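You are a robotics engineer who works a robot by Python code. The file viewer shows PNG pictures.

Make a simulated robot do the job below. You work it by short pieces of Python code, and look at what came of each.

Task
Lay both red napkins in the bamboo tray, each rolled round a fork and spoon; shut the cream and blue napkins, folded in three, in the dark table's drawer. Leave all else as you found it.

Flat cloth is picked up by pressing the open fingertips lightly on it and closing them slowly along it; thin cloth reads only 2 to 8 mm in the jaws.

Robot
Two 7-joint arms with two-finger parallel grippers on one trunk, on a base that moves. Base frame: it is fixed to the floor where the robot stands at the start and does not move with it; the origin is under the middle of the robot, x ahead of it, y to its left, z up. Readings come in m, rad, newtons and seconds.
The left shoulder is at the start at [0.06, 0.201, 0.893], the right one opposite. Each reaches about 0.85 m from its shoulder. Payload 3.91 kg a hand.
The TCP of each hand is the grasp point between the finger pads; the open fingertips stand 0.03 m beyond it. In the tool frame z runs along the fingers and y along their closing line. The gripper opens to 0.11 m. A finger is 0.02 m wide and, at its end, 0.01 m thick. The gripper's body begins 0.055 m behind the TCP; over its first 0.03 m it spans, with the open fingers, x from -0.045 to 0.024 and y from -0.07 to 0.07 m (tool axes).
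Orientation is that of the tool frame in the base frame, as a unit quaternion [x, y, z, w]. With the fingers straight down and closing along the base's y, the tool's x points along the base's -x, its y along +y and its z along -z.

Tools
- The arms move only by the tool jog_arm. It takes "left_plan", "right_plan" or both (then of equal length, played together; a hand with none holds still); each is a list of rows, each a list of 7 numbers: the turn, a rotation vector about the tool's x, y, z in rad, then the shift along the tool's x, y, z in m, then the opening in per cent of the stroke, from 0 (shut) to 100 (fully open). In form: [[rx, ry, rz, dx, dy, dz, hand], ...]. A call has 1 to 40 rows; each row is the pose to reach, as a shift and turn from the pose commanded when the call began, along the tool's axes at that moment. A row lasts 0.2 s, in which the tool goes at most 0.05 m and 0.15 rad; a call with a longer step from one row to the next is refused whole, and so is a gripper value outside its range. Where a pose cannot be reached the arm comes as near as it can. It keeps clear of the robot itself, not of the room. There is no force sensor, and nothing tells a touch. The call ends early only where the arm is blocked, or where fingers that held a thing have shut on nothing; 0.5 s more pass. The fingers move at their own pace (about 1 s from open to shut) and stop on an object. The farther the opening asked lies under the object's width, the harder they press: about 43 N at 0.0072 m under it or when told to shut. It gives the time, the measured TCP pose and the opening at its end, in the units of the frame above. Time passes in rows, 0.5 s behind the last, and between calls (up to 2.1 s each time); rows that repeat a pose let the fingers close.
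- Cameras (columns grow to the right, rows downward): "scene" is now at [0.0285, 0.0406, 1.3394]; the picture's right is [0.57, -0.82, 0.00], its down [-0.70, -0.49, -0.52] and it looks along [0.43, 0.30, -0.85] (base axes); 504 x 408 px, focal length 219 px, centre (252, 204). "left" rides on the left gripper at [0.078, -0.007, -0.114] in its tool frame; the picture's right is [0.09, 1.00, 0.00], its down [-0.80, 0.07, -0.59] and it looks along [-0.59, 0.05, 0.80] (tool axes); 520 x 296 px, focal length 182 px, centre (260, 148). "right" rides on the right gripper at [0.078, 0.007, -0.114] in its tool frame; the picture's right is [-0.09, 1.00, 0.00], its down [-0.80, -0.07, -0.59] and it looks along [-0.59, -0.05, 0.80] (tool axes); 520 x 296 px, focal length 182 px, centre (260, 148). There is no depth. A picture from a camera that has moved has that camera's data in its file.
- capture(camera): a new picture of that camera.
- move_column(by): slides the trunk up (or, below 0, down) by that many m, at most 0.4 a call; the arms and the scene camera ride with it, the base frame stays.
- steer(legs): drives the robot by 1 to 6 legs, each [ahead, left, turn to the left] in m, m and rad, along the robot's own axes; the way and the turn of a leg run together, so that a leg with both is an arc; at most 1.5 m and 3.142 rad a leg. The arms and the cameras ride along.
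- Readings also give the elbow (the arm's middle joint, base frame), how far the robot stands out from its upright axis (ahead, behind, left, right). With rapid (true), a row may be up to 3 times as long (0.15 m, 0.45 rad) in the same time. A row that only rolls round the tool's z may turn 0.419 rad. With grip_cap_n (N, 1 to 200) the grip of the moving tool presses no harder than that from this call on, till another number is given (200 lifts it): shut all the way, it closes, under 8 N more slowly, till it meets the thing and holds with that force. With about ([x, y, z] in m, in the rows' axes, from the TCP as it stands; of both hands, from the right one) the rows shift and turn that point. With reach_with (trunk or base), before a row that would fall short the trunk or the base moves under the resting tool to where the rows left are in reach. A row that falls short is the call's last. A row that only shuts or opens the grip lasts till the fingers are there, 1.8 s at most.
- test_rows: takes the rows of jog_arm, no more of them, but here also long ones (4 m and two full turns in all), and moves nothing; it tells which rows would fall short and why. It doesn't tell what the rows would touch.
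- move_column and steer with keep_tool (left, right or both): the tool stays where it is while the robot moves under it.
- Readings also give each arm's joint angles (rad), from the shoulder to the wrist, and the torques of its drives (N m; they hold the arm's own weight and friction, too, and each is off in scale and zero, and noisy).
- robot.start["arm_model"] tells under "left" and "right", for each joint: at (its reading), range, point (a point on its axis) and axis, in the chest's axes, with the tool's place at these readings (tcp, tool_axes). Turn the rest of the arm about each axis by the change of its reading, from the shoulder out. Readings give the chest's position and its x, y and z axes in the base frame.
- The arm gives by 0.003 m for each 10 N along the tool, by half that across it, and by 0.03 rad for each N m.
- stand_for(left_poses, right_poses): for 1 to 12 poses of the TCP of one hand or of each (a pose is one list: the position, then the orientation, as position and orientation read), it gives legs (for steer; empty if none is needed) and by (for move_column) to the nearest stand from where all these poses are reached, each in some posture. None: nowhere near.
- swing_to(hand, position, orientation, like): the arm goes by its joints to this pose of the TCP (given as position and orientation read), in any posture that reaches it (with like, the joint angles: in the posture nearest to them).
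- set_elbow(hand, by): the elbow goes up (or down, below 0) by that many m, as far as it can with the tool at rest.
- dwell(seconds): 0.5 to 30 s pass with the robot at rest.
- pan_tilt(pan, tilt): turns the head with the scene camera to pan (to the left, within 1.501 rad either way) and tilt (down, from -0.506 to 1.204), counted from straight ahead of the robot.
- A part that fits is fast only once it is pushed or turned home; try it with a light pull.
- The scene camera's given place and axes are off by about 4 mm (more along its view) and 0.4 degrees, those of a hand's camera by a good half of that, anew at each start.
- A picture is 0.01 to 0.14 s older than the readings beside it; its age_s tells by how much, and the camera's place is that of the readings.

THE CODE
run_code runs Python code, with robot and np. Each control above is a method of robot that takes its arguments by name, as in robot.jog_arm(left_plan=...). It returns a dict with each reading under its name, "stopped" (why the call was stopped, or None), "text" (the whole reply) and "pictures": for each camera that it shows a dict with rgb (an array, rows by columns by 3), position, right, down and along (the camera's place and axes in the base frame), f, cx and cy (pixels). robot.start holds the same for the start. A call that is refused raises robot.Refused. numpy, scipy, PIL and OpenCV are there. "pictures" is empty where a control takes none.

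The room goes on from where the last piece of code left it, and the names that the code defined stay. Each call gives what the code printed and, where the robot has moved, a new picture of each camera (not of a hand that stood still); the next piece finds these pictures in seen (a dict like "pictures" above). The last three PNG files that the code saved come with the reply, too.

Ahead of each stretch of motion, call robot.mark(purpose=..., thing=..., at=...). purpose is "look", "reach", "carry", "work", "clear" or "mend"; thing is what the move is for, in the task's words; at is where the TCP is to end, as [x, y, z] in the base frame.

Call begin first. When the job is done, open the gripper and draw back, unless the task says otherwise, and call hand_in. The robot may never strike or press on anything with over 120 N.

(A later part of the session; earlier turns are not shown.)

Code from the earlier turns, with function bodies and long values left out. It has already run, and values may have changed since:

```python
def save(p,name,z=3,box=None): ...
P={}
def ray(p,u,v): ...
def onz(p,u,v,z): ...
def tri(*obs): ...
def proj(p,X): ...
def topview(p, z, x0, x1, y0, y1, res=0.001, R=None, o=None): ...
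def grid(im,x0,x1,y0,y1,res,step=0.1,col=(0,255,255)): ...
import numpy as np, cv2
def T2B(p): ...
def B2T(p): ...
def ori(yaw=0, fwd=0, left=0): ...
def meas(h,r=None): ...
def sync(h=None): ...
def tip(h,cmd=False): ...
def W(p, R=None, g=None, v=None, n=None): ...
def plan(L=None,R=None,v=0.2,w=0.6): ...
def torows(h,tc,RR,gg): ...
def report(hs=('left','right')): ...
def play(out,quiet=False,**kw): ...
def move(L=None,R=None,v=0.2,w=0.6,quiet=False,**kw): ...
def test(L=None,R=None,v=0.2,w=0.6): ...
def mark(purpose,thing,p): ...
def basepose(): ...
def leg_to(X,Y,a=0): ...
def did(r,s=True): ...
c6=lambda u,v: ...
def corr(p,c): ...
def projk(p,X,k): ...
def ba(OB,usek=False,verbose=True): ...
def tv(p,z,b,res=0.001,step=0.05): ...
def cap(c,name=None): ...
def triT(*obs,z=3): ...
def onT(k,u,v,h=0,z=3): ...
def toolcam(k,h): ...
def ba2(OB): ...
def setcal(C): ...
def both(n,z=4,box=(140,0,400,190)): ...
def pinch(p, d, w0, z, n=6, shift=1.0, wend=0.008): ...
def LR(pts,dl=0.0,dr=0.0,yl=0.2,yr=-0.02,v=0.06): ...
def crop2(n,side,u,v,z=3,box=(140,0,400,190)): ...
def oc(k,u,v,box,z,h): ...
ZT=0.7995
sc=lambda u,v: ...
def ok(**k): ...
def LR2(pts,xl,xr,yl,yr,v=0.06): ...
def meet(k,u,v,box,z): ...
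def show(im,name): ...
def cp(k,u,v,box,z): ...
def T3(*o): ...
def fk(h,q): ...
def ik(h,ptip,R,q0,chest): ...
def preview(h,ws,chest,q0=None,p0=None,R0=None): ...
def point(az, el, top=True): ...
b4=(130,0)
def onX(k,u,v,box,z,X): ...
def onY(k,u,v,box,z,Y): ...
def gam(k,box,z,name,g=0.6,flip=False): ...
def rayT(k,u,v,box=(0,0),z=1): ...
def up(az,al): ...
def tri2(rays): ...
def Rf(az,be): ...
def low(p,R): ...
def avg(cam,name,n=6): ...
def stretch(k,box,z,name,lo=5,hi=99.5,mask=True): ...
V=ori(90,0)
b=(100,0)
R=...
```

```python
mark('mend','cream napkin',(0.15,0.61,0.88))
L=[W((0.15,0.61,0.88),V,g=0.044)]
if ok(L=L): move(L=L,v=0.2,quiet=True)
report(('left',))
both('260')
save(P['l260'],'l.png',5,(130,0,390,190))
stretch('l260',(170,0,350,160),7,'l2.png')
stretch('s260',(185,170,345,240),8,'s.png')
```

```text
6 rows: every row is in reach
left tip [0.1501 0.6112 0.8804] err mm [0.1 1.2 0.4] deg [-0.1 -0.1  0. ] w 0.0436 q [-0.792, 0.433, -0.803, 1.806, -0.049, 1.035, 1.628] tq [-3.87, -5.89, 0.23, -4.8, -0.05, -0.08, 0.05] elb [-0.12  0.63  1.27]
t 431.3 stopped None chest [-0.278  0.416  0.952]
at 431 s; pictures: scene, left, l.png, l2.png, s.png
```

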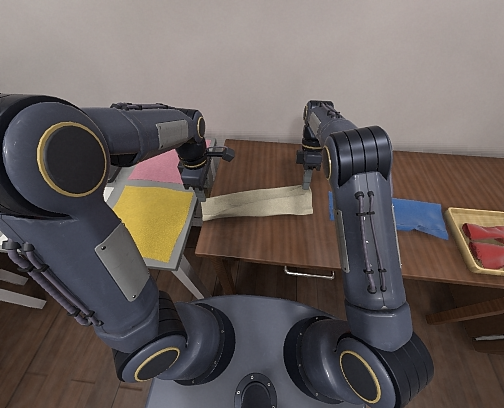

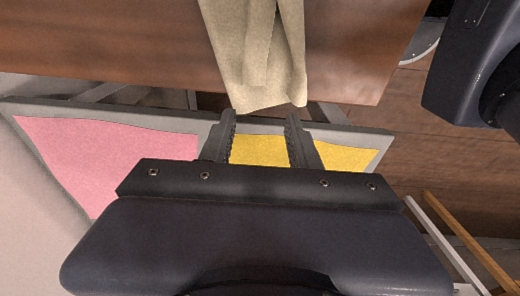

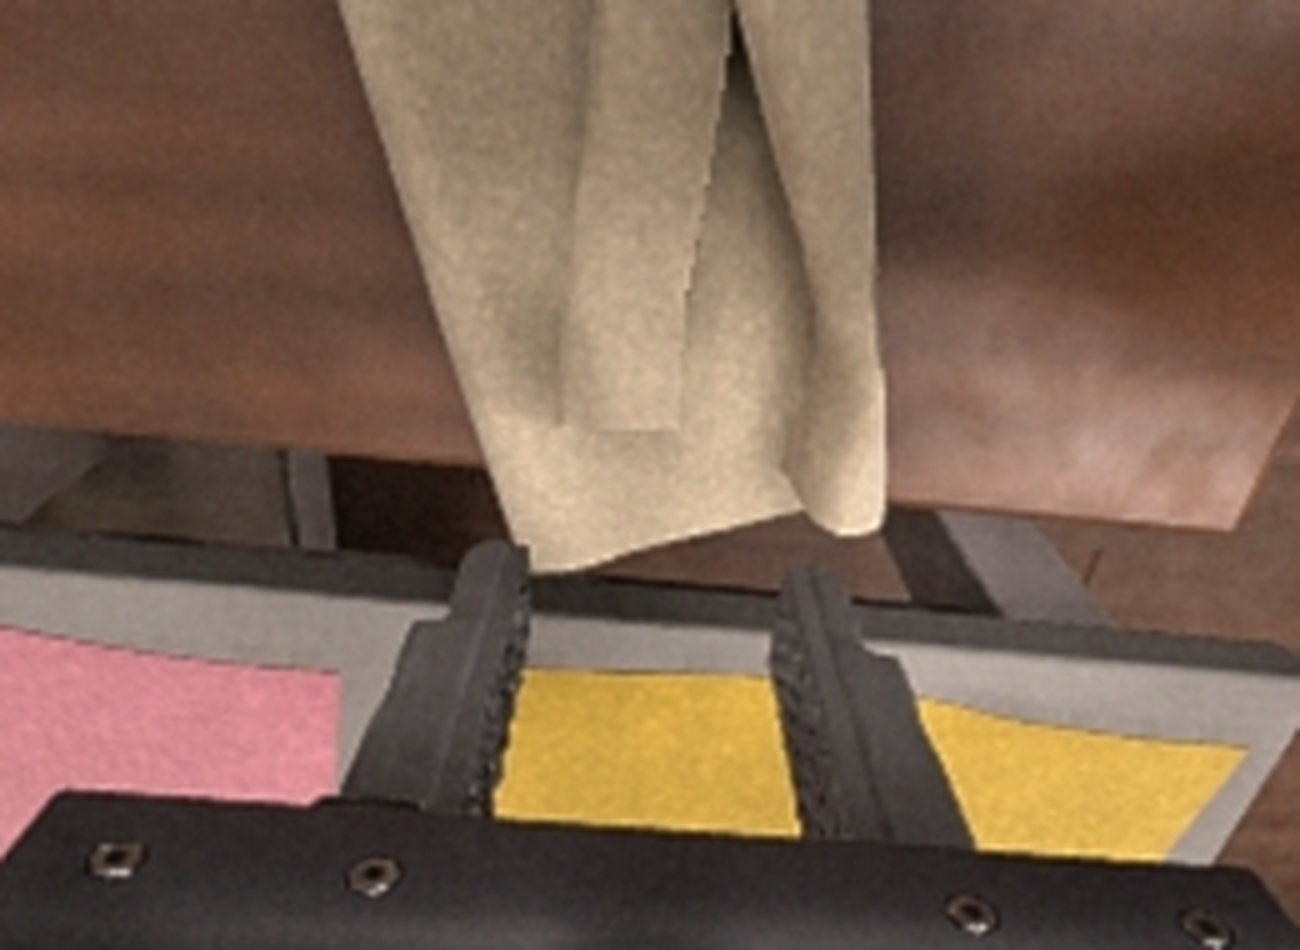

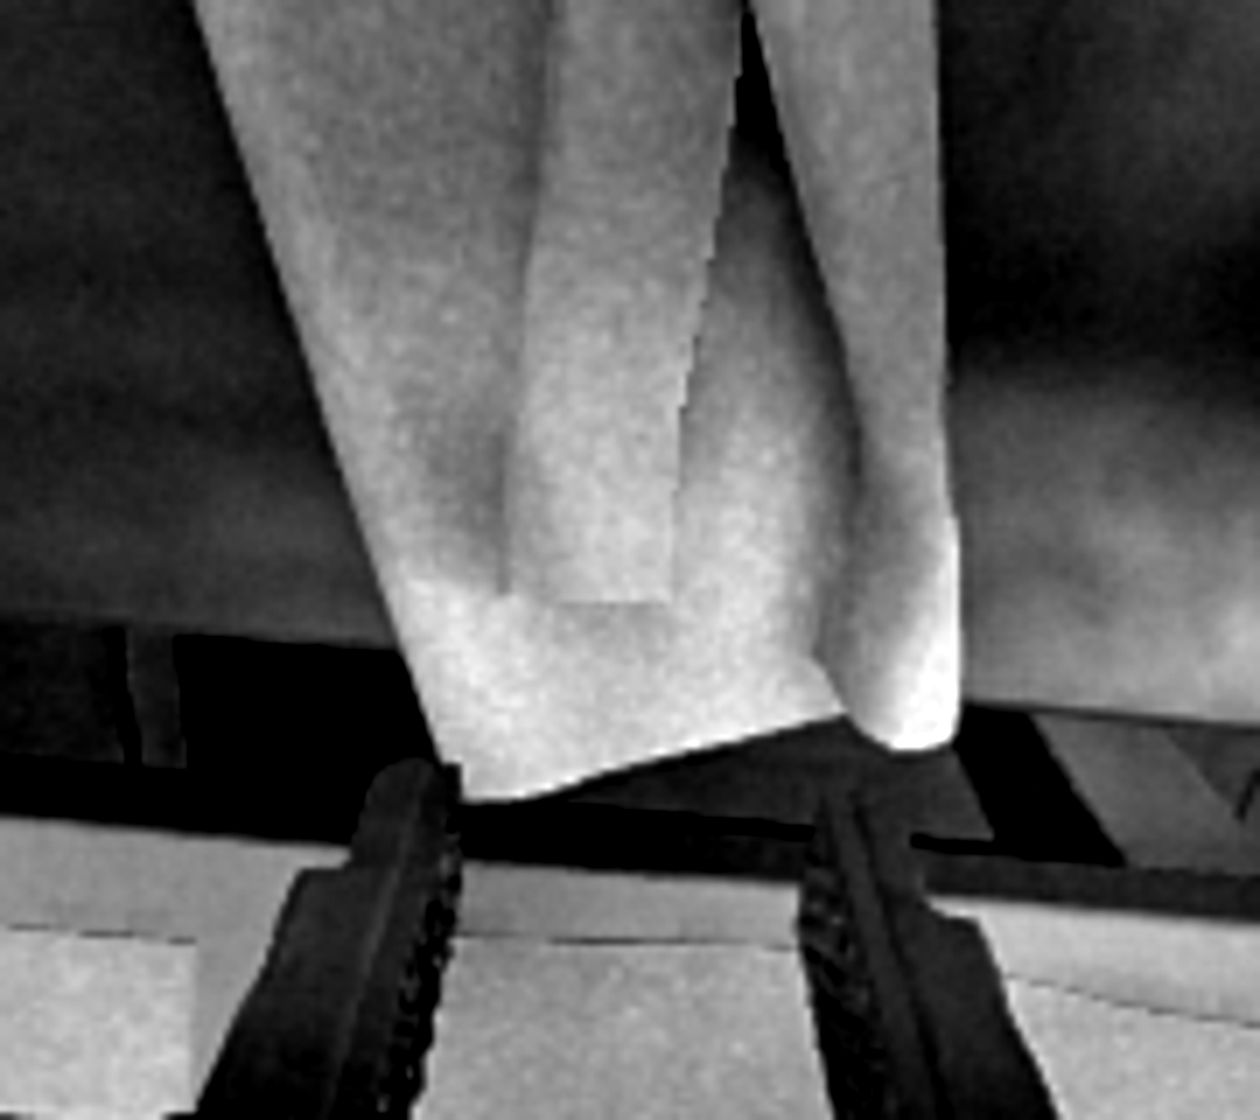

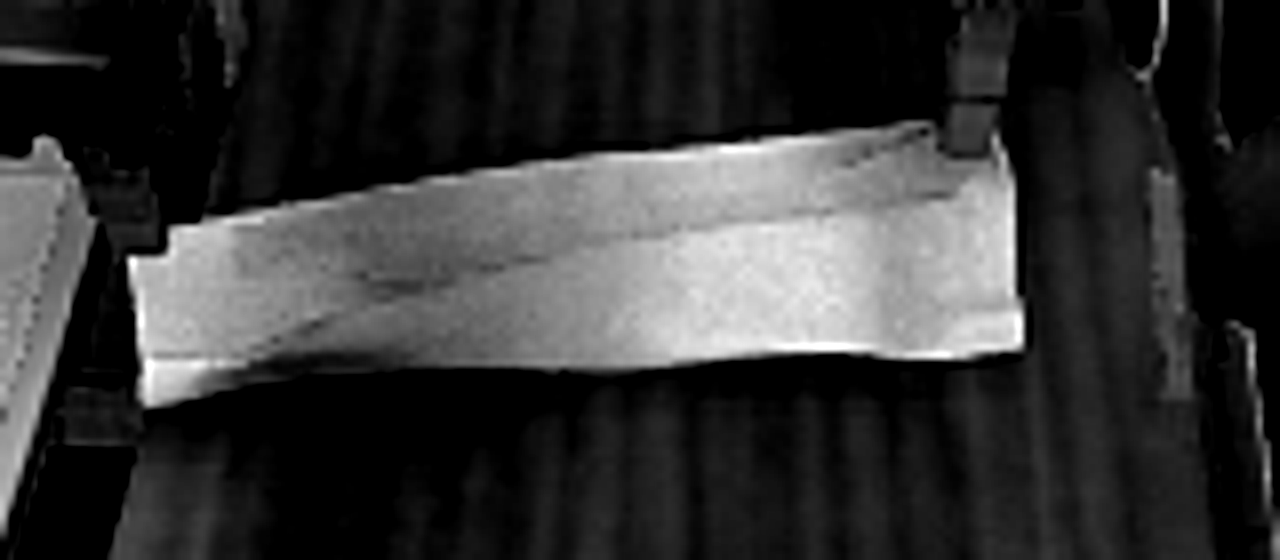

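```python
for nm,u,v,h in [('crest end',563,425,0.006),('crest',578,200,0.006),('crest',600,10,0.006),('edge end',680,428,0.007),('edge',700,220,0.007),('edge',728,20,0.007),('far fold',510,530,0.004),('far fold',342,5,0.004),('roll in',790,470,0.005),('roll in',812,300,0.015),('roll out',885,500,0.01),('table edge',480,467,0),('table edge',1000,508,0)]:
    print(nm,oc('l260',u,v,b4,5,h))
for nm,u,v,h in [('far fold end',487,645,0.004),('near fold end',978,380,0.004),('near',1003,700,0.004)]:
    print('R',nm,oc('r259',u,v,b4,5,h))
```

```text
crest end [0.1726 0.6048 0.8055]
crest [0.1707 0.558  0.8055]
crest [0.1677 0.5267 0.8055]
edge end [0.1447 0.6029 0.8065]
edge [0.145  0.5594 0.8065]
edge [0.1436 0.5262 0.8065]
far fold [0.1857 0.6336 0.8035]
far fold [0.2167 0.5299 0.8035]
roll in [0.1165 0.6114 0.8045]
roll in [0.1201 0.5712 0.8145]
roll out [0.0928 0.6152 0.8095]
table edge [0.1937 0.619  0.7995]
table edge [0.0596 0.6185 0.7995]
R far fold end [0.2733 0.3021 0.8035]
R near fold end [0.16   0.275  0.8035]
R near [0.1375 0.3642 0.8035]
at 431 s; pictures: none, as the robot has not moved
```

```python
p=np.array([0.1575,0.5905,0.8049])
mark('mend','cream napkin',p)
L=[W((p[0],p[1],0.815),V,g=0.038),W(p,V,g=0.038,v=0.03),W(p+[0.003,0,0],g=0.032),W(p+[0.006,0,0],g=0.026),W(p+[0.009,0,0],g=0.020)]
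move(L=L,v=0.1,quiet=True)
report(('left',))
both('261')
save(P['l261'],'l.png',5,(130,0,390,190))
stretch('l261',(190,30,330,170),8,'l2.png')
stretch('s261',(185,170,345,240),8,'s.png')
```

```text
left tip [0.167  0.5913 0.805 ] err mm [0.5 0.9 0.1] deg [-0.1  0.1  0. ] w 0.0196 q [-0.674, 0.627, -0.712, 1.834, 0.058, 0.829, 1.588] tq [-4.4, -8.31, -0.07, -4.09, 0.01, -0.04, 0.03] elb [-0.07  0.59  1.25]
t 433.3 stopped None chest [-0.277  0.415  0.952]
at 433 s; pictures: scene, left, l.png, l2.png, s.png
```

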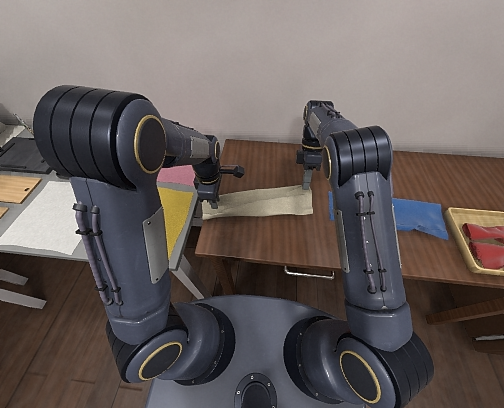

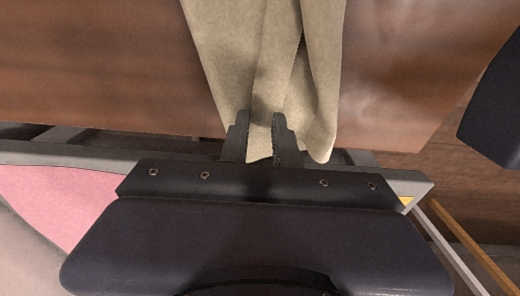

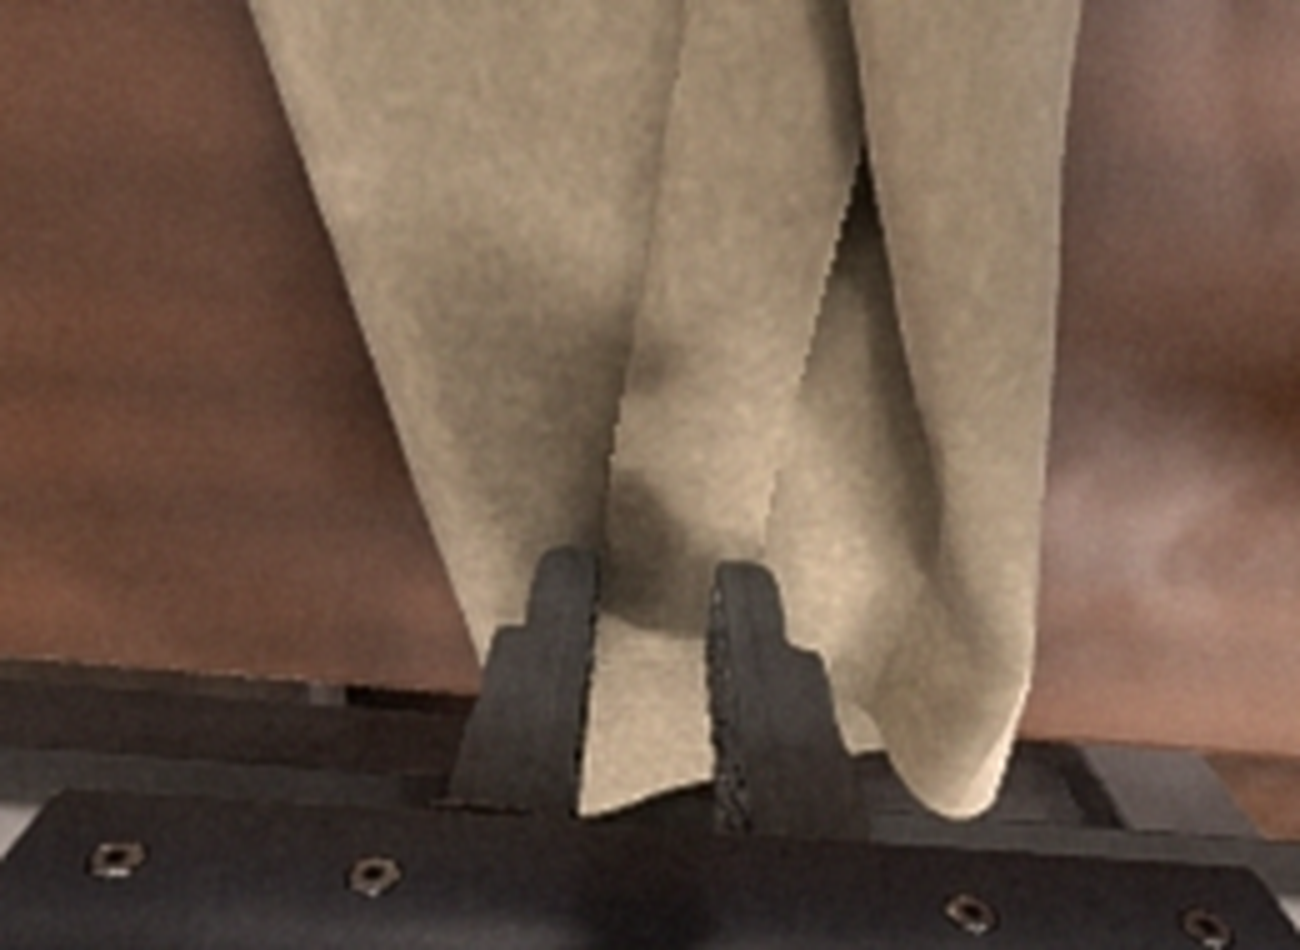

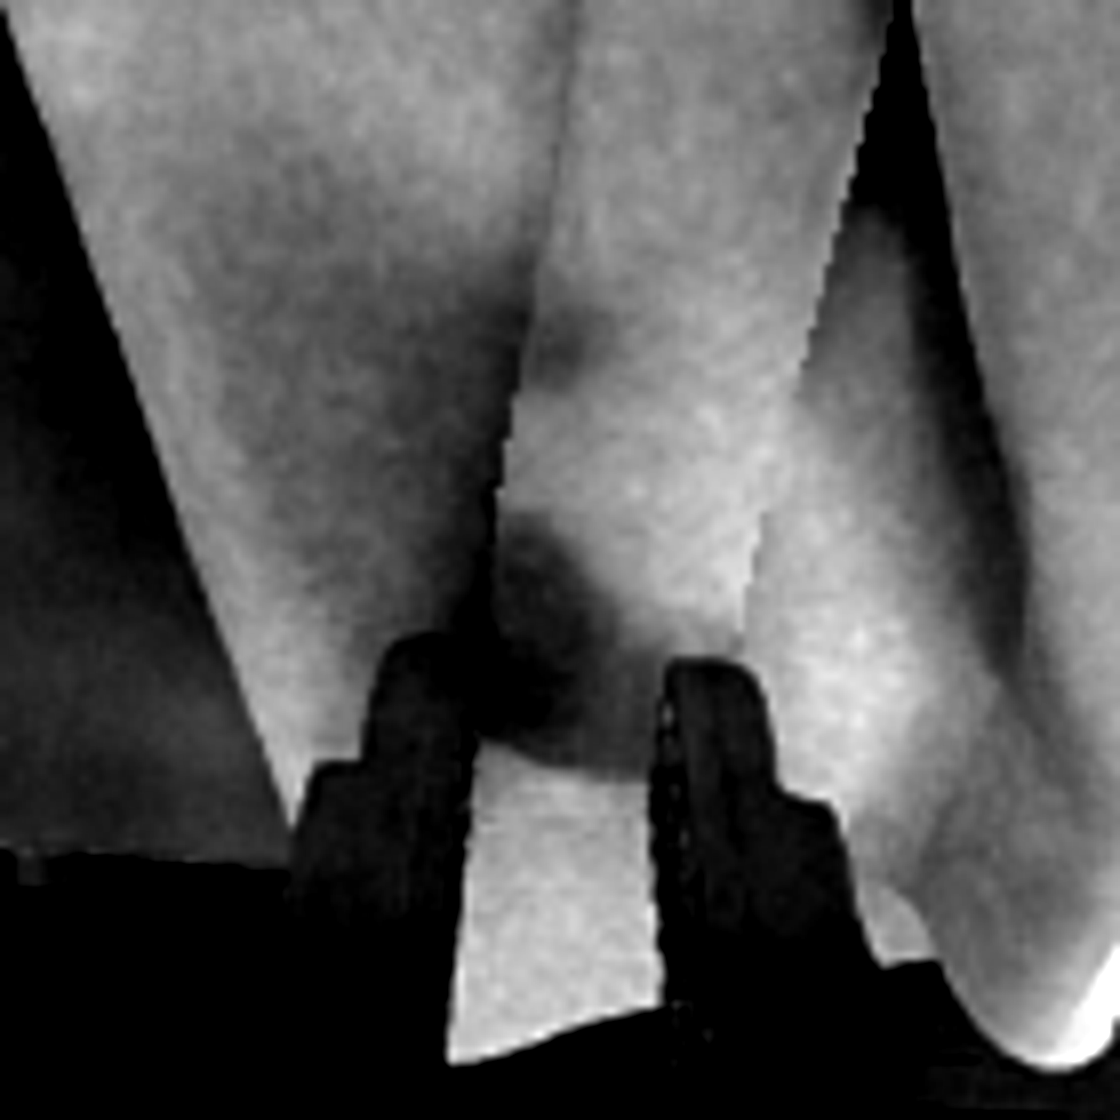

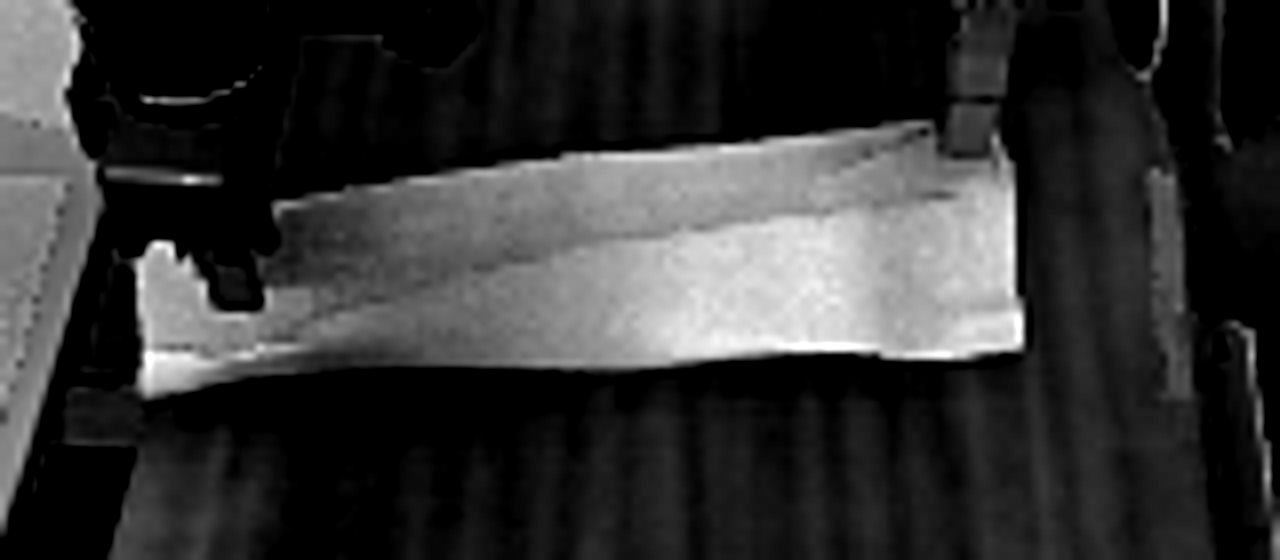

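```python
L=[W(p+[0.012,0,0],g=0.014),W(p+[0.015,0,0],g=0.008),W(p+[0.017,0,0],g=0.0),W(None)]
move(L=L,v=0.05,quiet=True)
report(('left',))
both('262')
save(P['l262'],'l.png',5,(130,0,390,190))
stretch('l262',(190,30,330,170),8,'l2.png')
```

```text
left tip [0.1742 0.5914 0.8079] err mm [-0.3  0.9  3. ] deg [-0. -0.  0.] w 0.0029 q [-0.663, 0.635, -0.707, 1.803, 0.061, 0.846, 1.583] tq [-4.39, -7.03, -0.18, -3.22, -0.04, -0.61, 0.12] elb [-0.06  0.59  1.25]
t 434.6 stopped None chest [-0.278  0.415  0.952]
at 435 s; pictures: scene, left, l.png, l2.png
```

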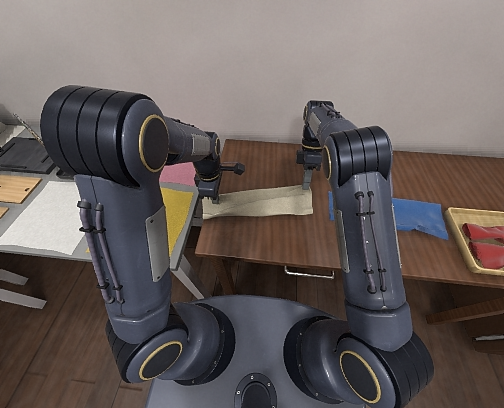

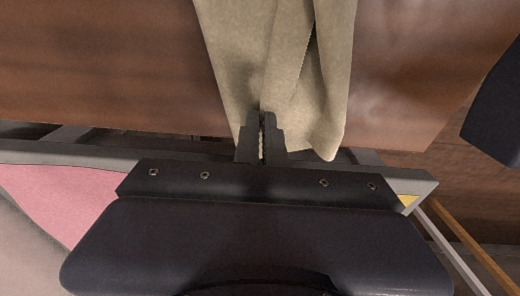

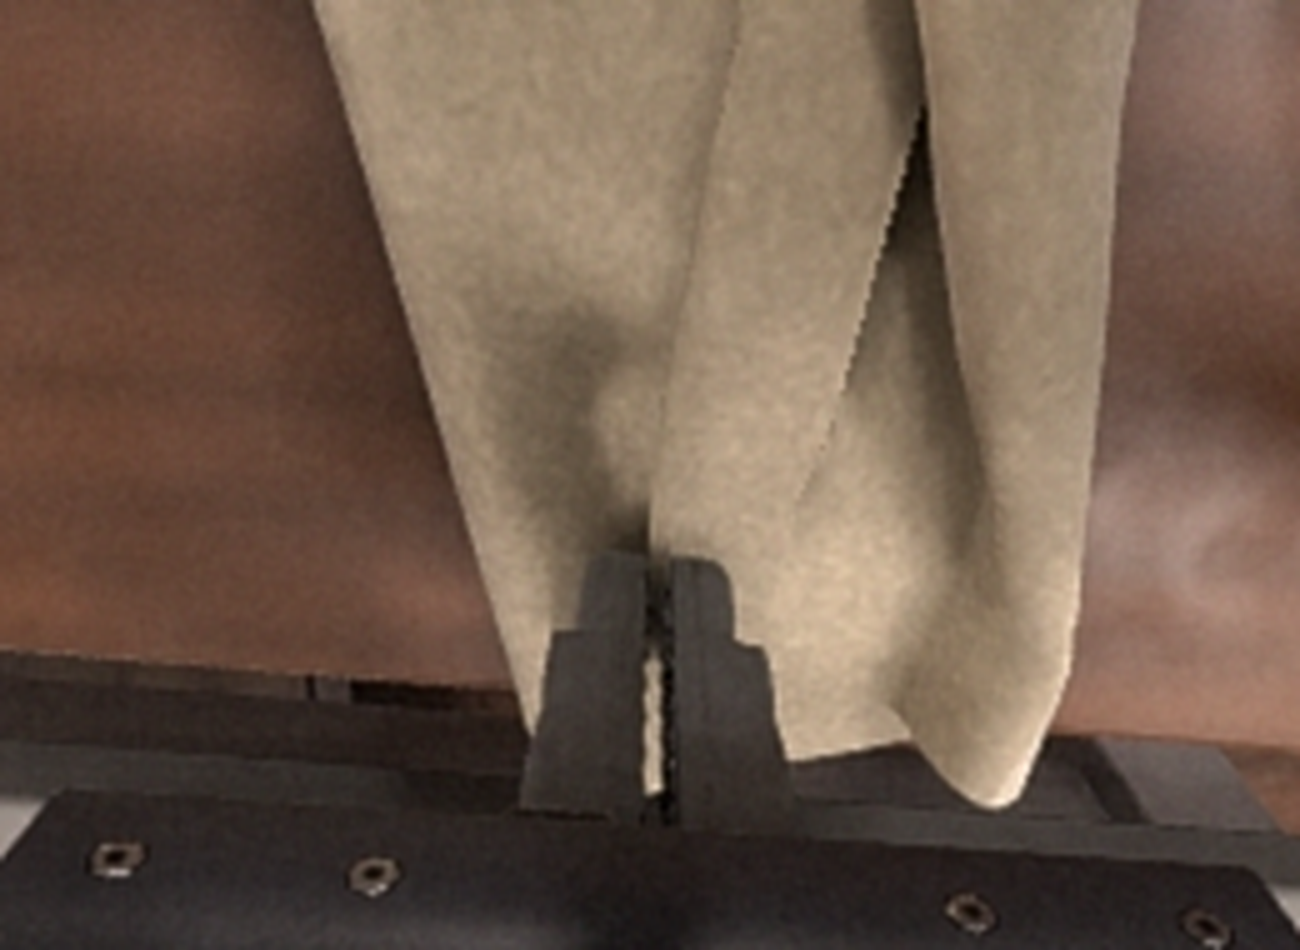

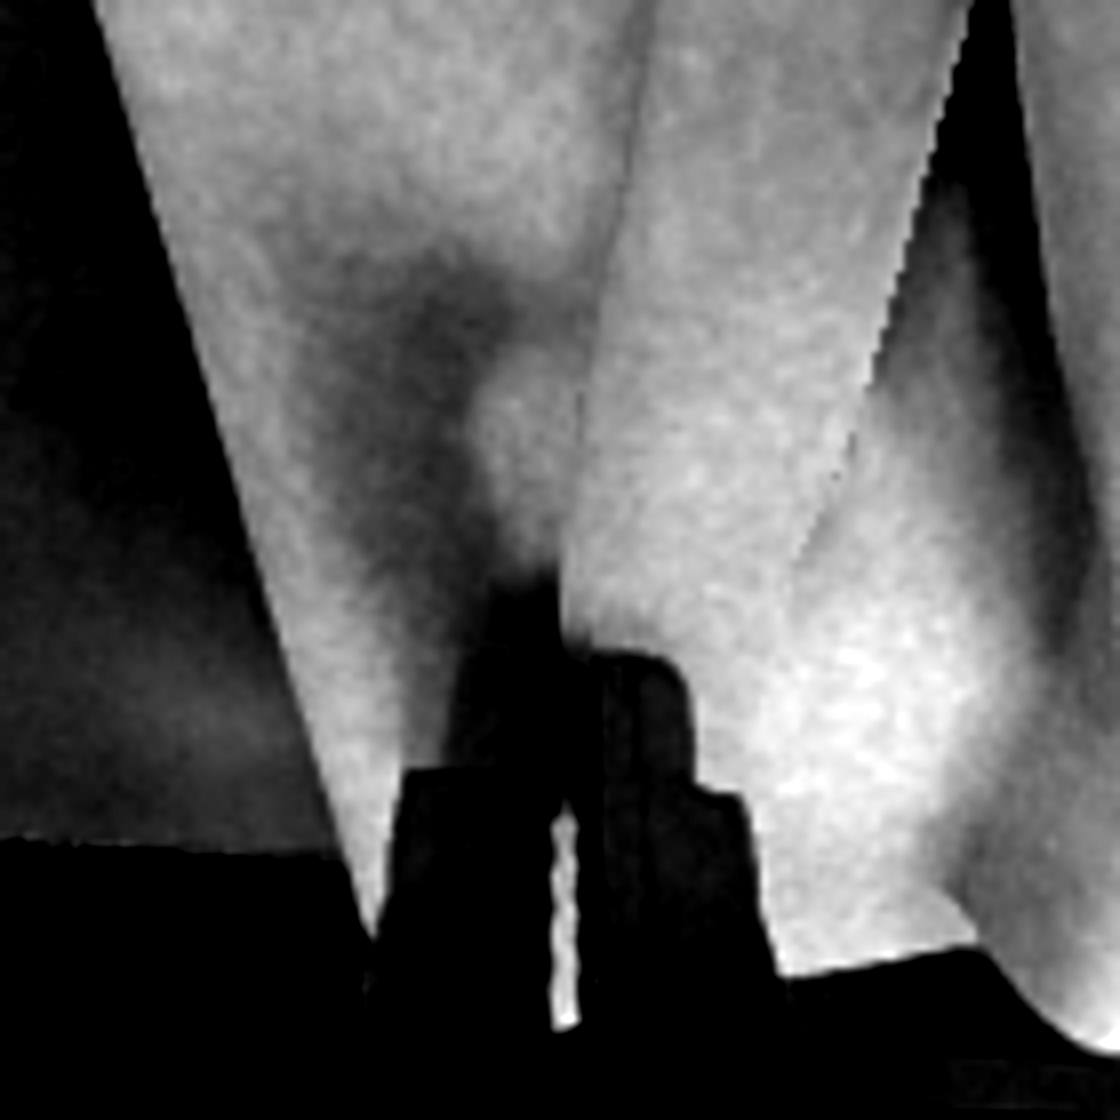

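```python
mark('mend','cream napkin',(0.19,0.45,0.85))
L=[W((0.172,0.595,0.825),V),W((0.158,0.60,0.85),V)]
R=[W((0.238,0.297,0.84),ori(90,-18)),W((0.222,0.295,0.862),ori(90,-10))]
move(L=L,R=R,v=0.06,quiet=True)
report()
both('263')
save(P['l263'],'l.png',5,(130,0,390,190))
save(P['r263'],'r.png',5,(130,0,390,190))
stretch('s263',(185,165,345,240),8,'s.png')
```

```text
left tip [0.1578 0.6012 0.8504] err mm [-0.2  1.2  0.4] deg [-0. -0.  0.] w 0.0016 q [-0.744, 0.513, -0.764, 1.82, -0.003, 0.949, 1.616] tq [-4.33, -6.92, 0.06, -4.44, -0.05, -0.1, 0.05] elb [-0.1   0.61  1.27]
right tip [0.222  0.2961 0.8624] err mm [-0.1  1.2  0.5] deg [-0.1 -0.1 -0.1] w 0.0016 q [-0.675, 0.827, -0.724, 1.354, 0.187, 1.328, -1.522] tq [-5.28, -12.03, -1.13, -6.79, -0.29, 0.14, 0.24] elb [-0.02  0.28  1.22]
t 436.5 stopped None chest [-0.278  0.416  0.952]
at 437 s; pictures: scene, right, left, l.png, r.png, s.png
```

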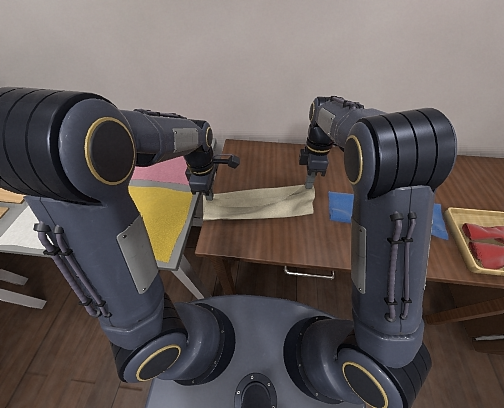

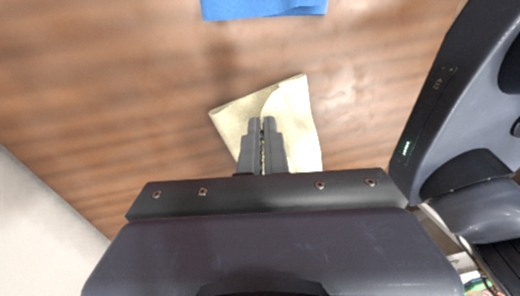

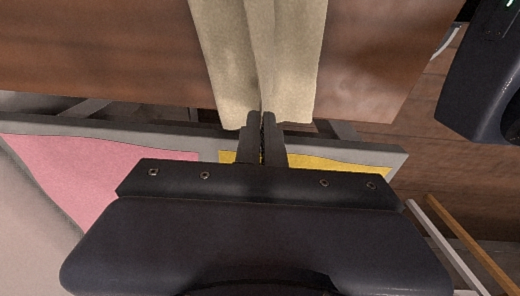

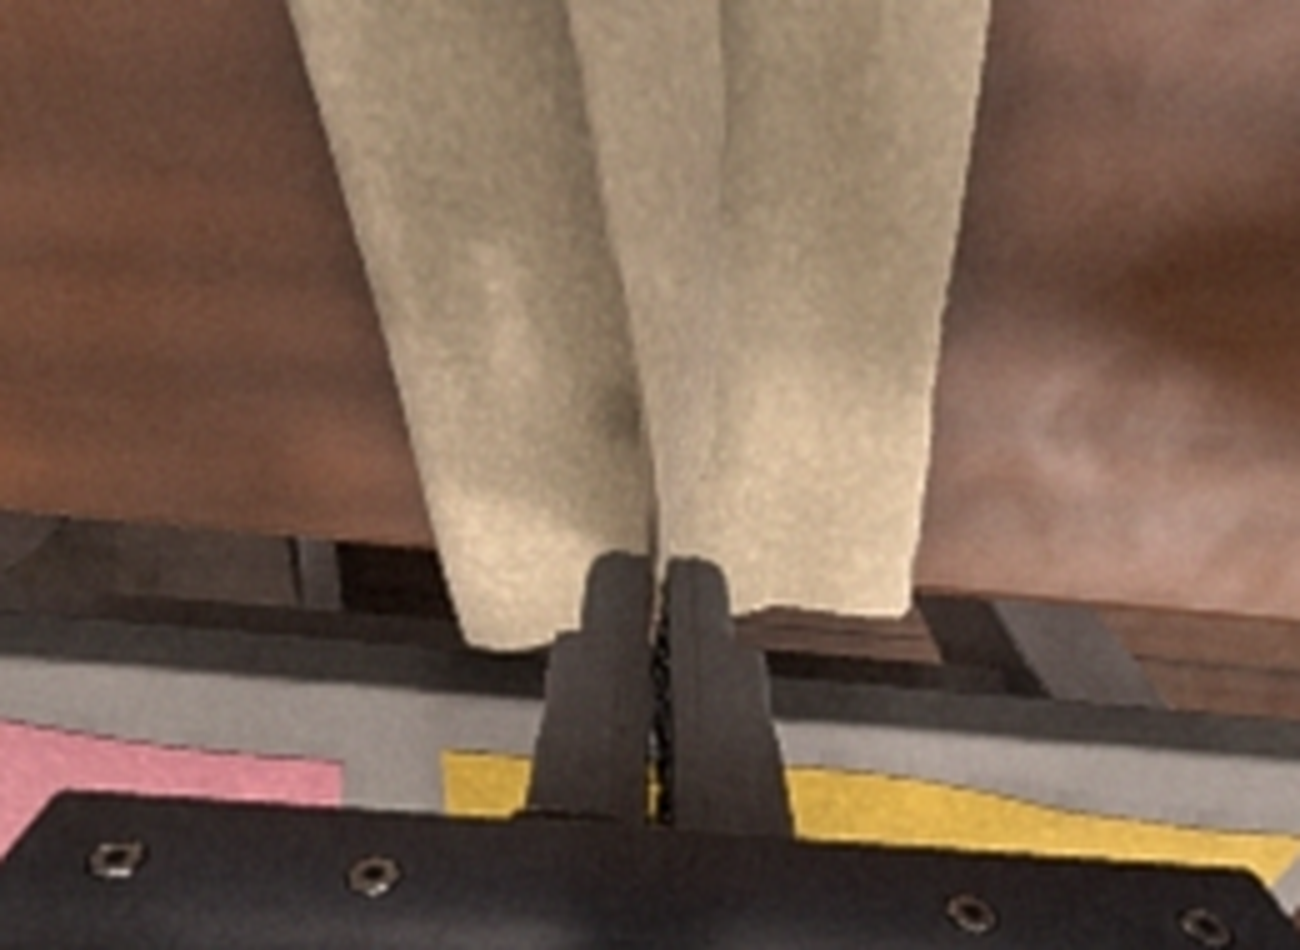

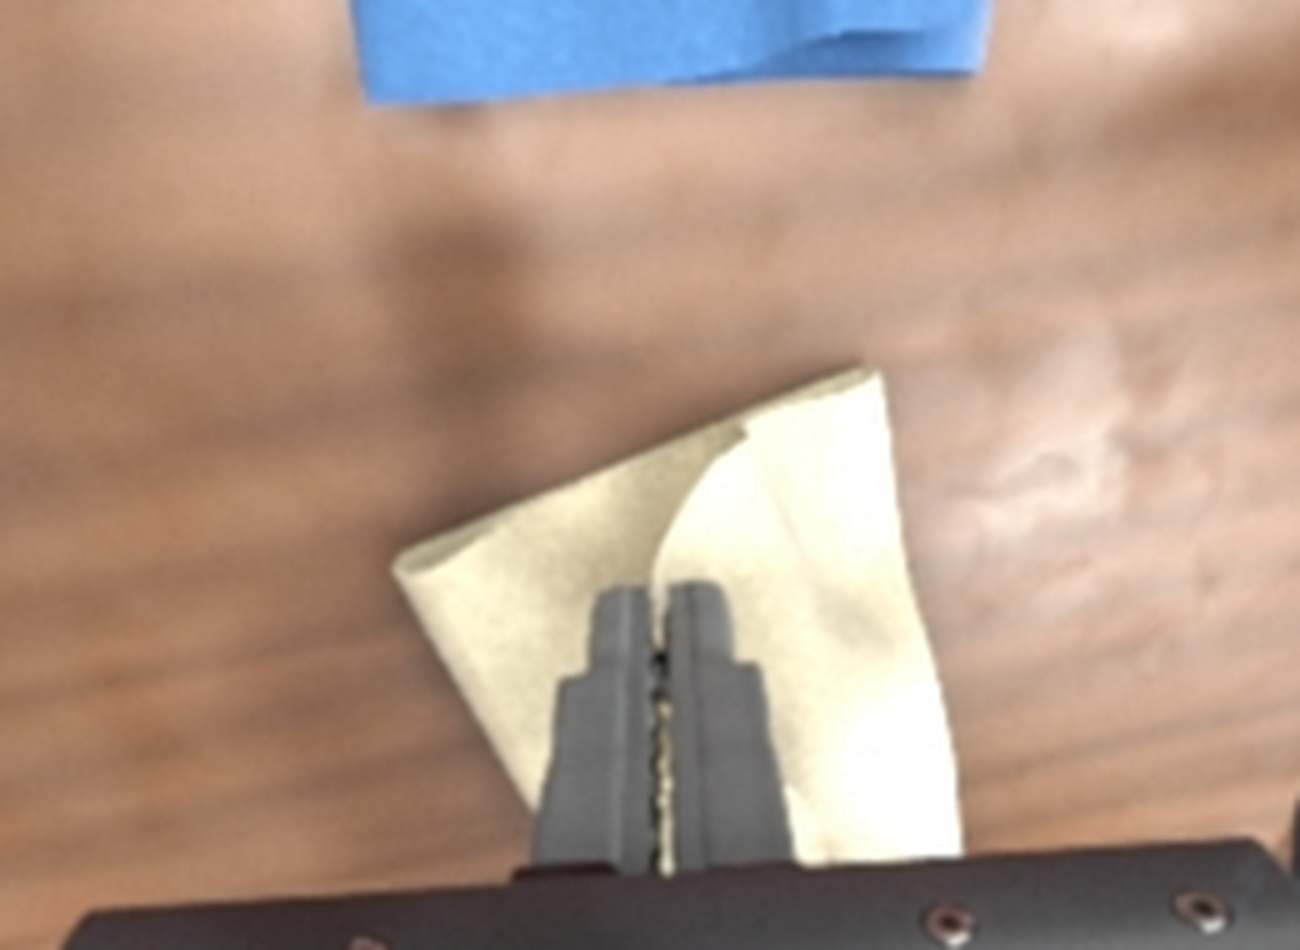

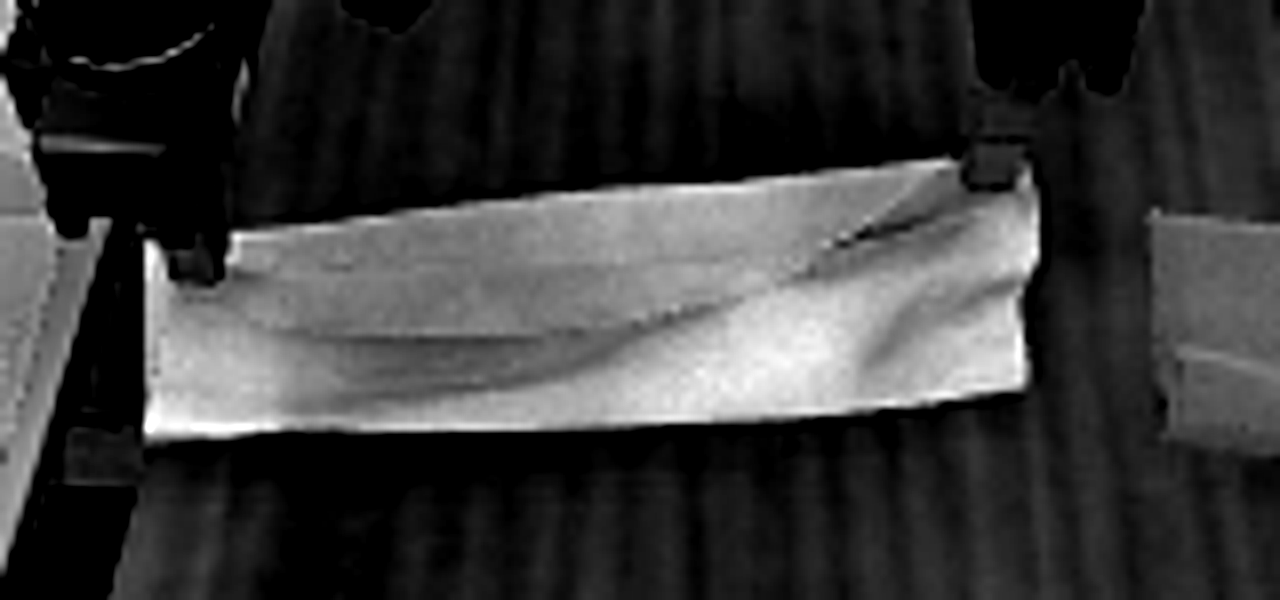

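```python
pl=[(0.125,0.601,0.875),(0.085,0.597,0.88),(0.045,0.587,0.865),(0.017,0.576,0.840)]
pr=[(0.18,0.287,0.895),(0.13,0.280,0.905),(0.06,0.267,0.885),(0.0,0.256,0.855)]
L=[W(q,V) for q in pl];R=[W(q,ori(90,f)) for q,f in zip(pr,(-5,0,0,0))]
mark('mend','cream napkin',(0.01,0.416,0.85))
if ok(L=L,R=R): move(L=L,R=R,v=0.09,quiet=True)
report()
both('264')
stretch('l264',(40,0,340,190),4,'l.png')
save(P['r264'],'r.png',4,(40,0,340,190))
stretch('s264',(185,175,345,275),8,'s.png')
```

```text
8 rows: every row is in reach
left tip [0.017  0.5766 0.8407] err mm [-0.1  0.6  0.7] deg [ 0.1 -0.1 -0.1] w 0.0016 q [-1.107, 0.182, -0.841, 2.292, -0.272, 0.84, 2.028] tq [-1.72, -0.79, 1.06, -4.26, 0.03, 0.0, 0.02] elb [-0.19  0.68  1.28]
right tip [-0.0008  0.2576  0.8557] err mm [-0.7  1.8  0.7] deg [-0.3  0.2 -0.2] w 0.0016 q [-1.309, 0.089, -0.958, 2.316, -0.326, 0.929, -0.998] tq [-1.7, 0.36, 2.19, -6.51, -0.13, 0.17, 0.11] elb [-0.21  0.13  1.28]
t 440.2 stopped None chest [-0.279  0.415  0.953]
at 441 s; pictures: scene, right, left, l.png, r.png, s.png
```

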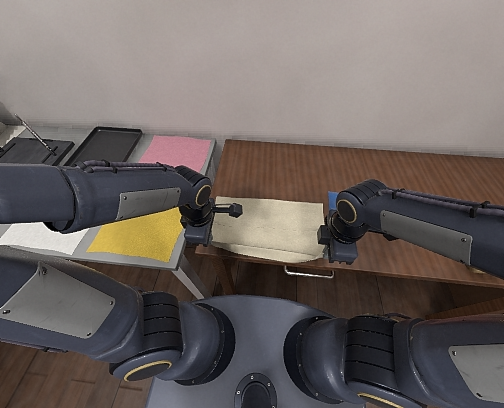

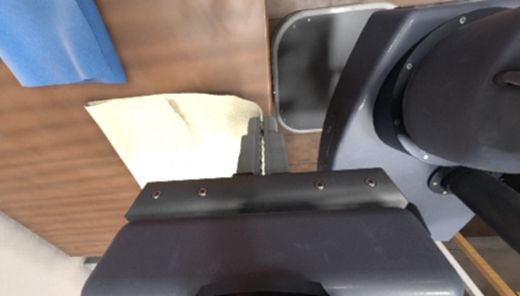

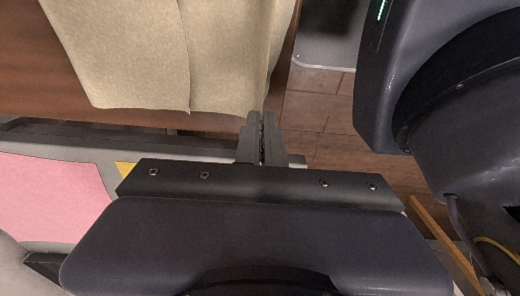

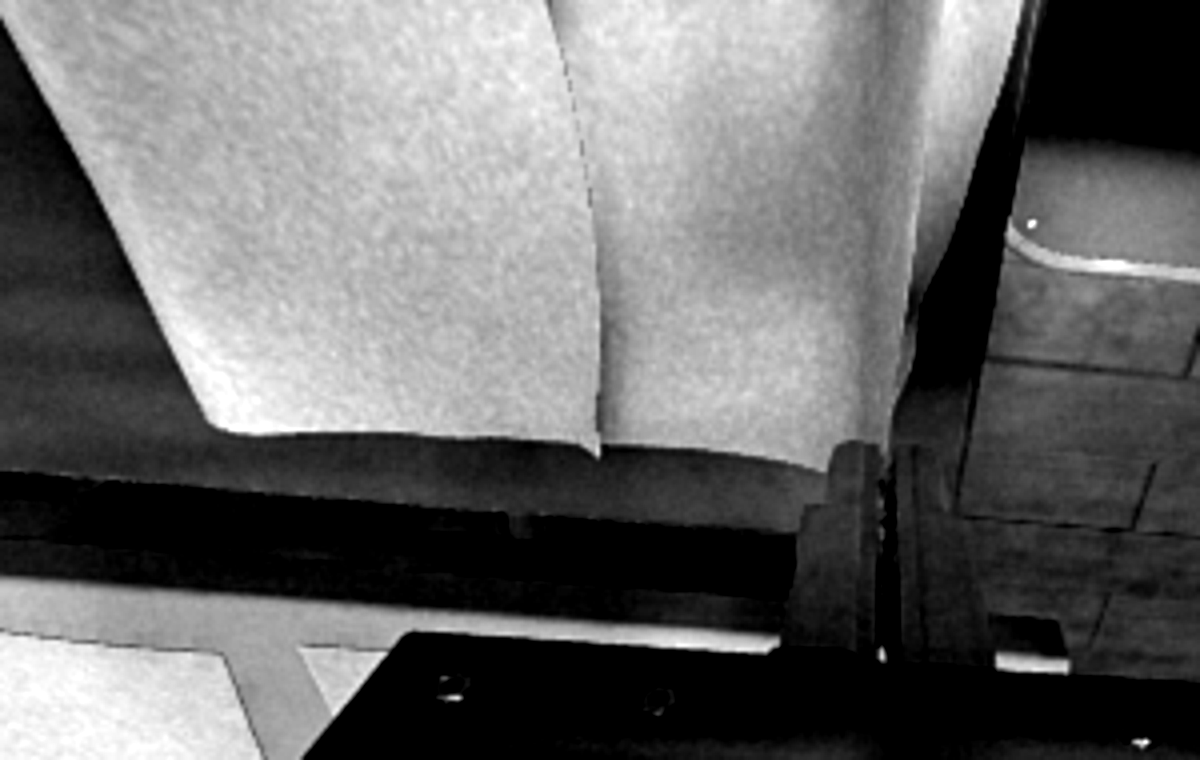

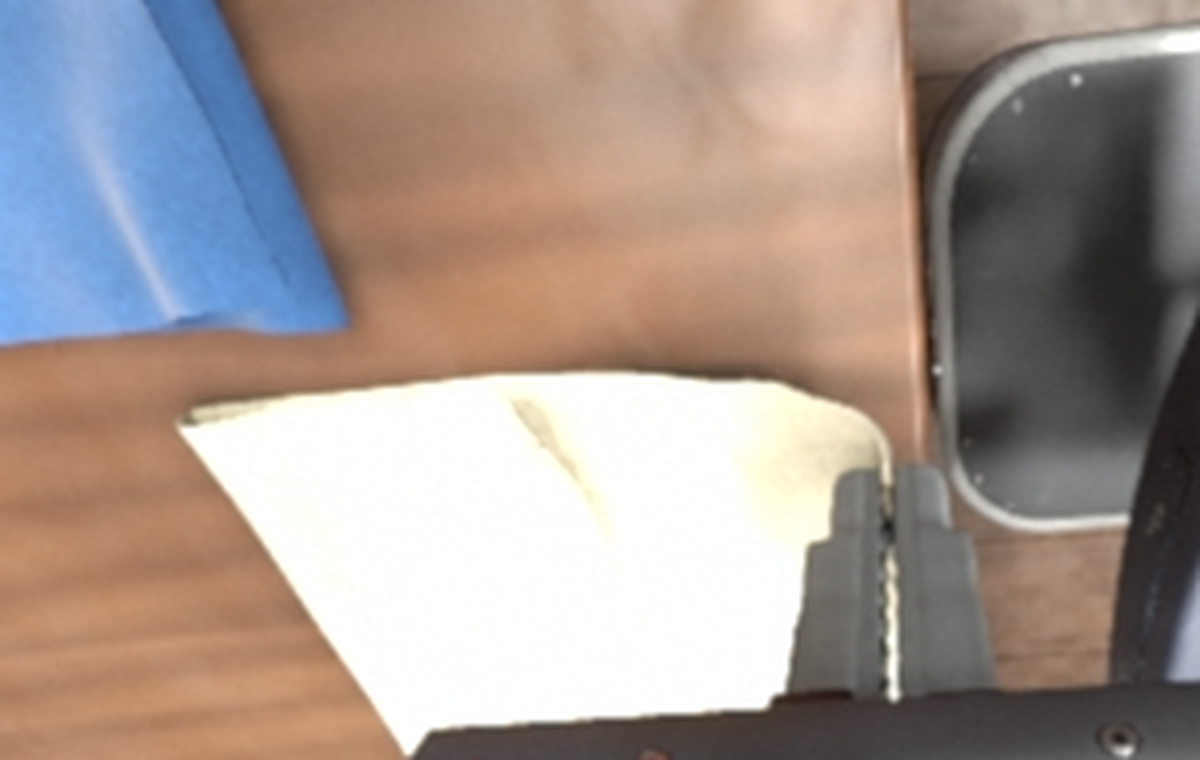

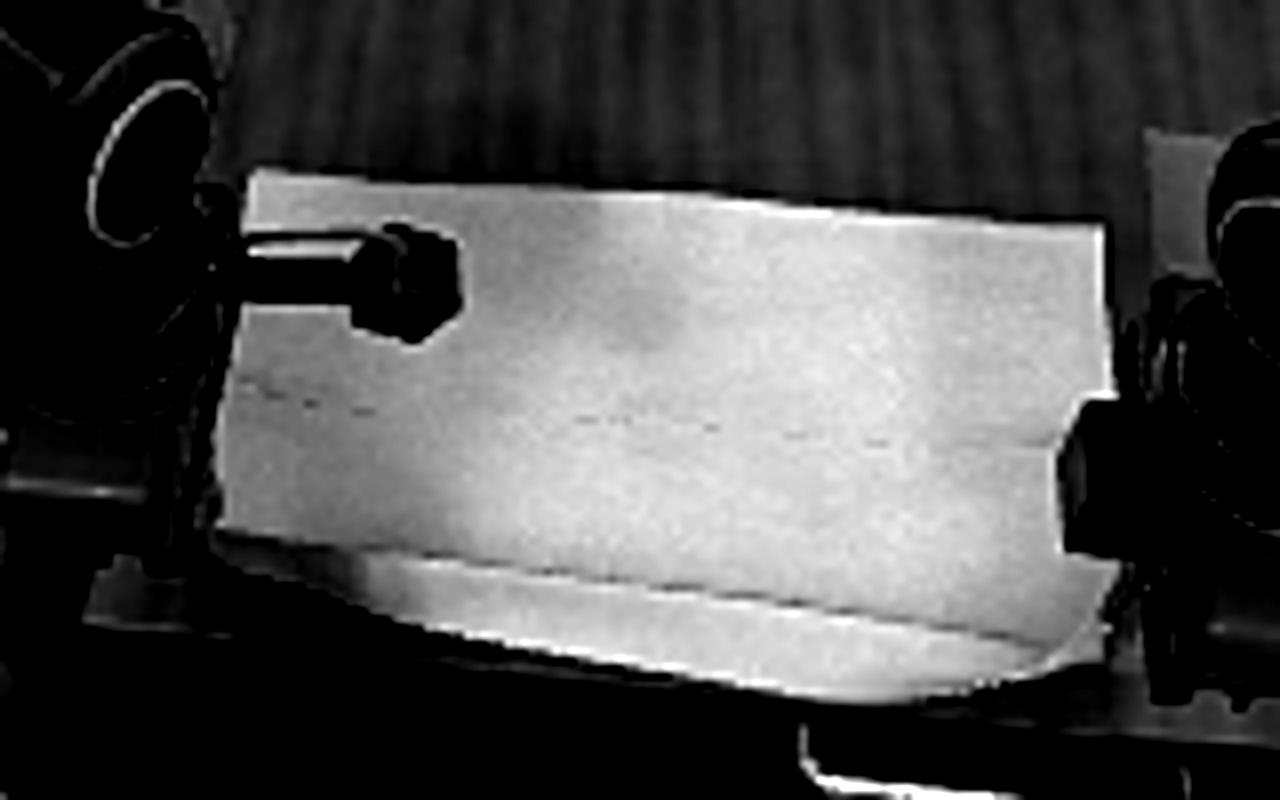

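```python
b=(40,0)
for nm,u,v,h in [('far fold end',215,427,0.004),('far fold',5,30,0.004),('flap1 corner',600,445,0.004),('flap1 edge',548,5,0.003),('side',700,450,0.0015),('side',450,438,0.002)]:
    print('L',nm,oc('l264',u,v,b,4,h))
for nm,u,v,h in [('far fold end',180,425,0.004),('far fold',405,750,0.004),('flap1 corner',510,398,0.004),('flap1 edge',605,525,0.003),('side',500,375,0.0015),('side',650,373,0.0015)]:
    print('R',nm,oc('r264',u,v,b,4,h))
show(tv(P['s264'],ZT,(-0.08,0.28,0.18,0.66),0.0005,0.05),'t.png')
save(P['s264'],'s.png',8,(185,175,345,275))
```

```text
L far fold end [0.1951 0.5947 0.8035]
L far fold [0.198  0.5107 0.8035]
L flap1 corner [0.0931 0.5913 0.8035]
L flap1 edge [0.0901 0.4977 0.8025]
L side [0.0667 0.5917 0.801 ]
L side [0.1344 0.5937 0.8015]
R far fold end [0.1999 0.2421 0.8035]
R far fold [0.2005 0.3784 0.8035]
R flap1 corner [0.1034 0.2433 0.8035]
R flap1 edge [0.0904 0.2863 0.8025]
R side [0.105  0.2375 0.801 ]
R side [0.0635 0.2408 0.801 ]
at 441 s; pictures: t.png, s.png
```

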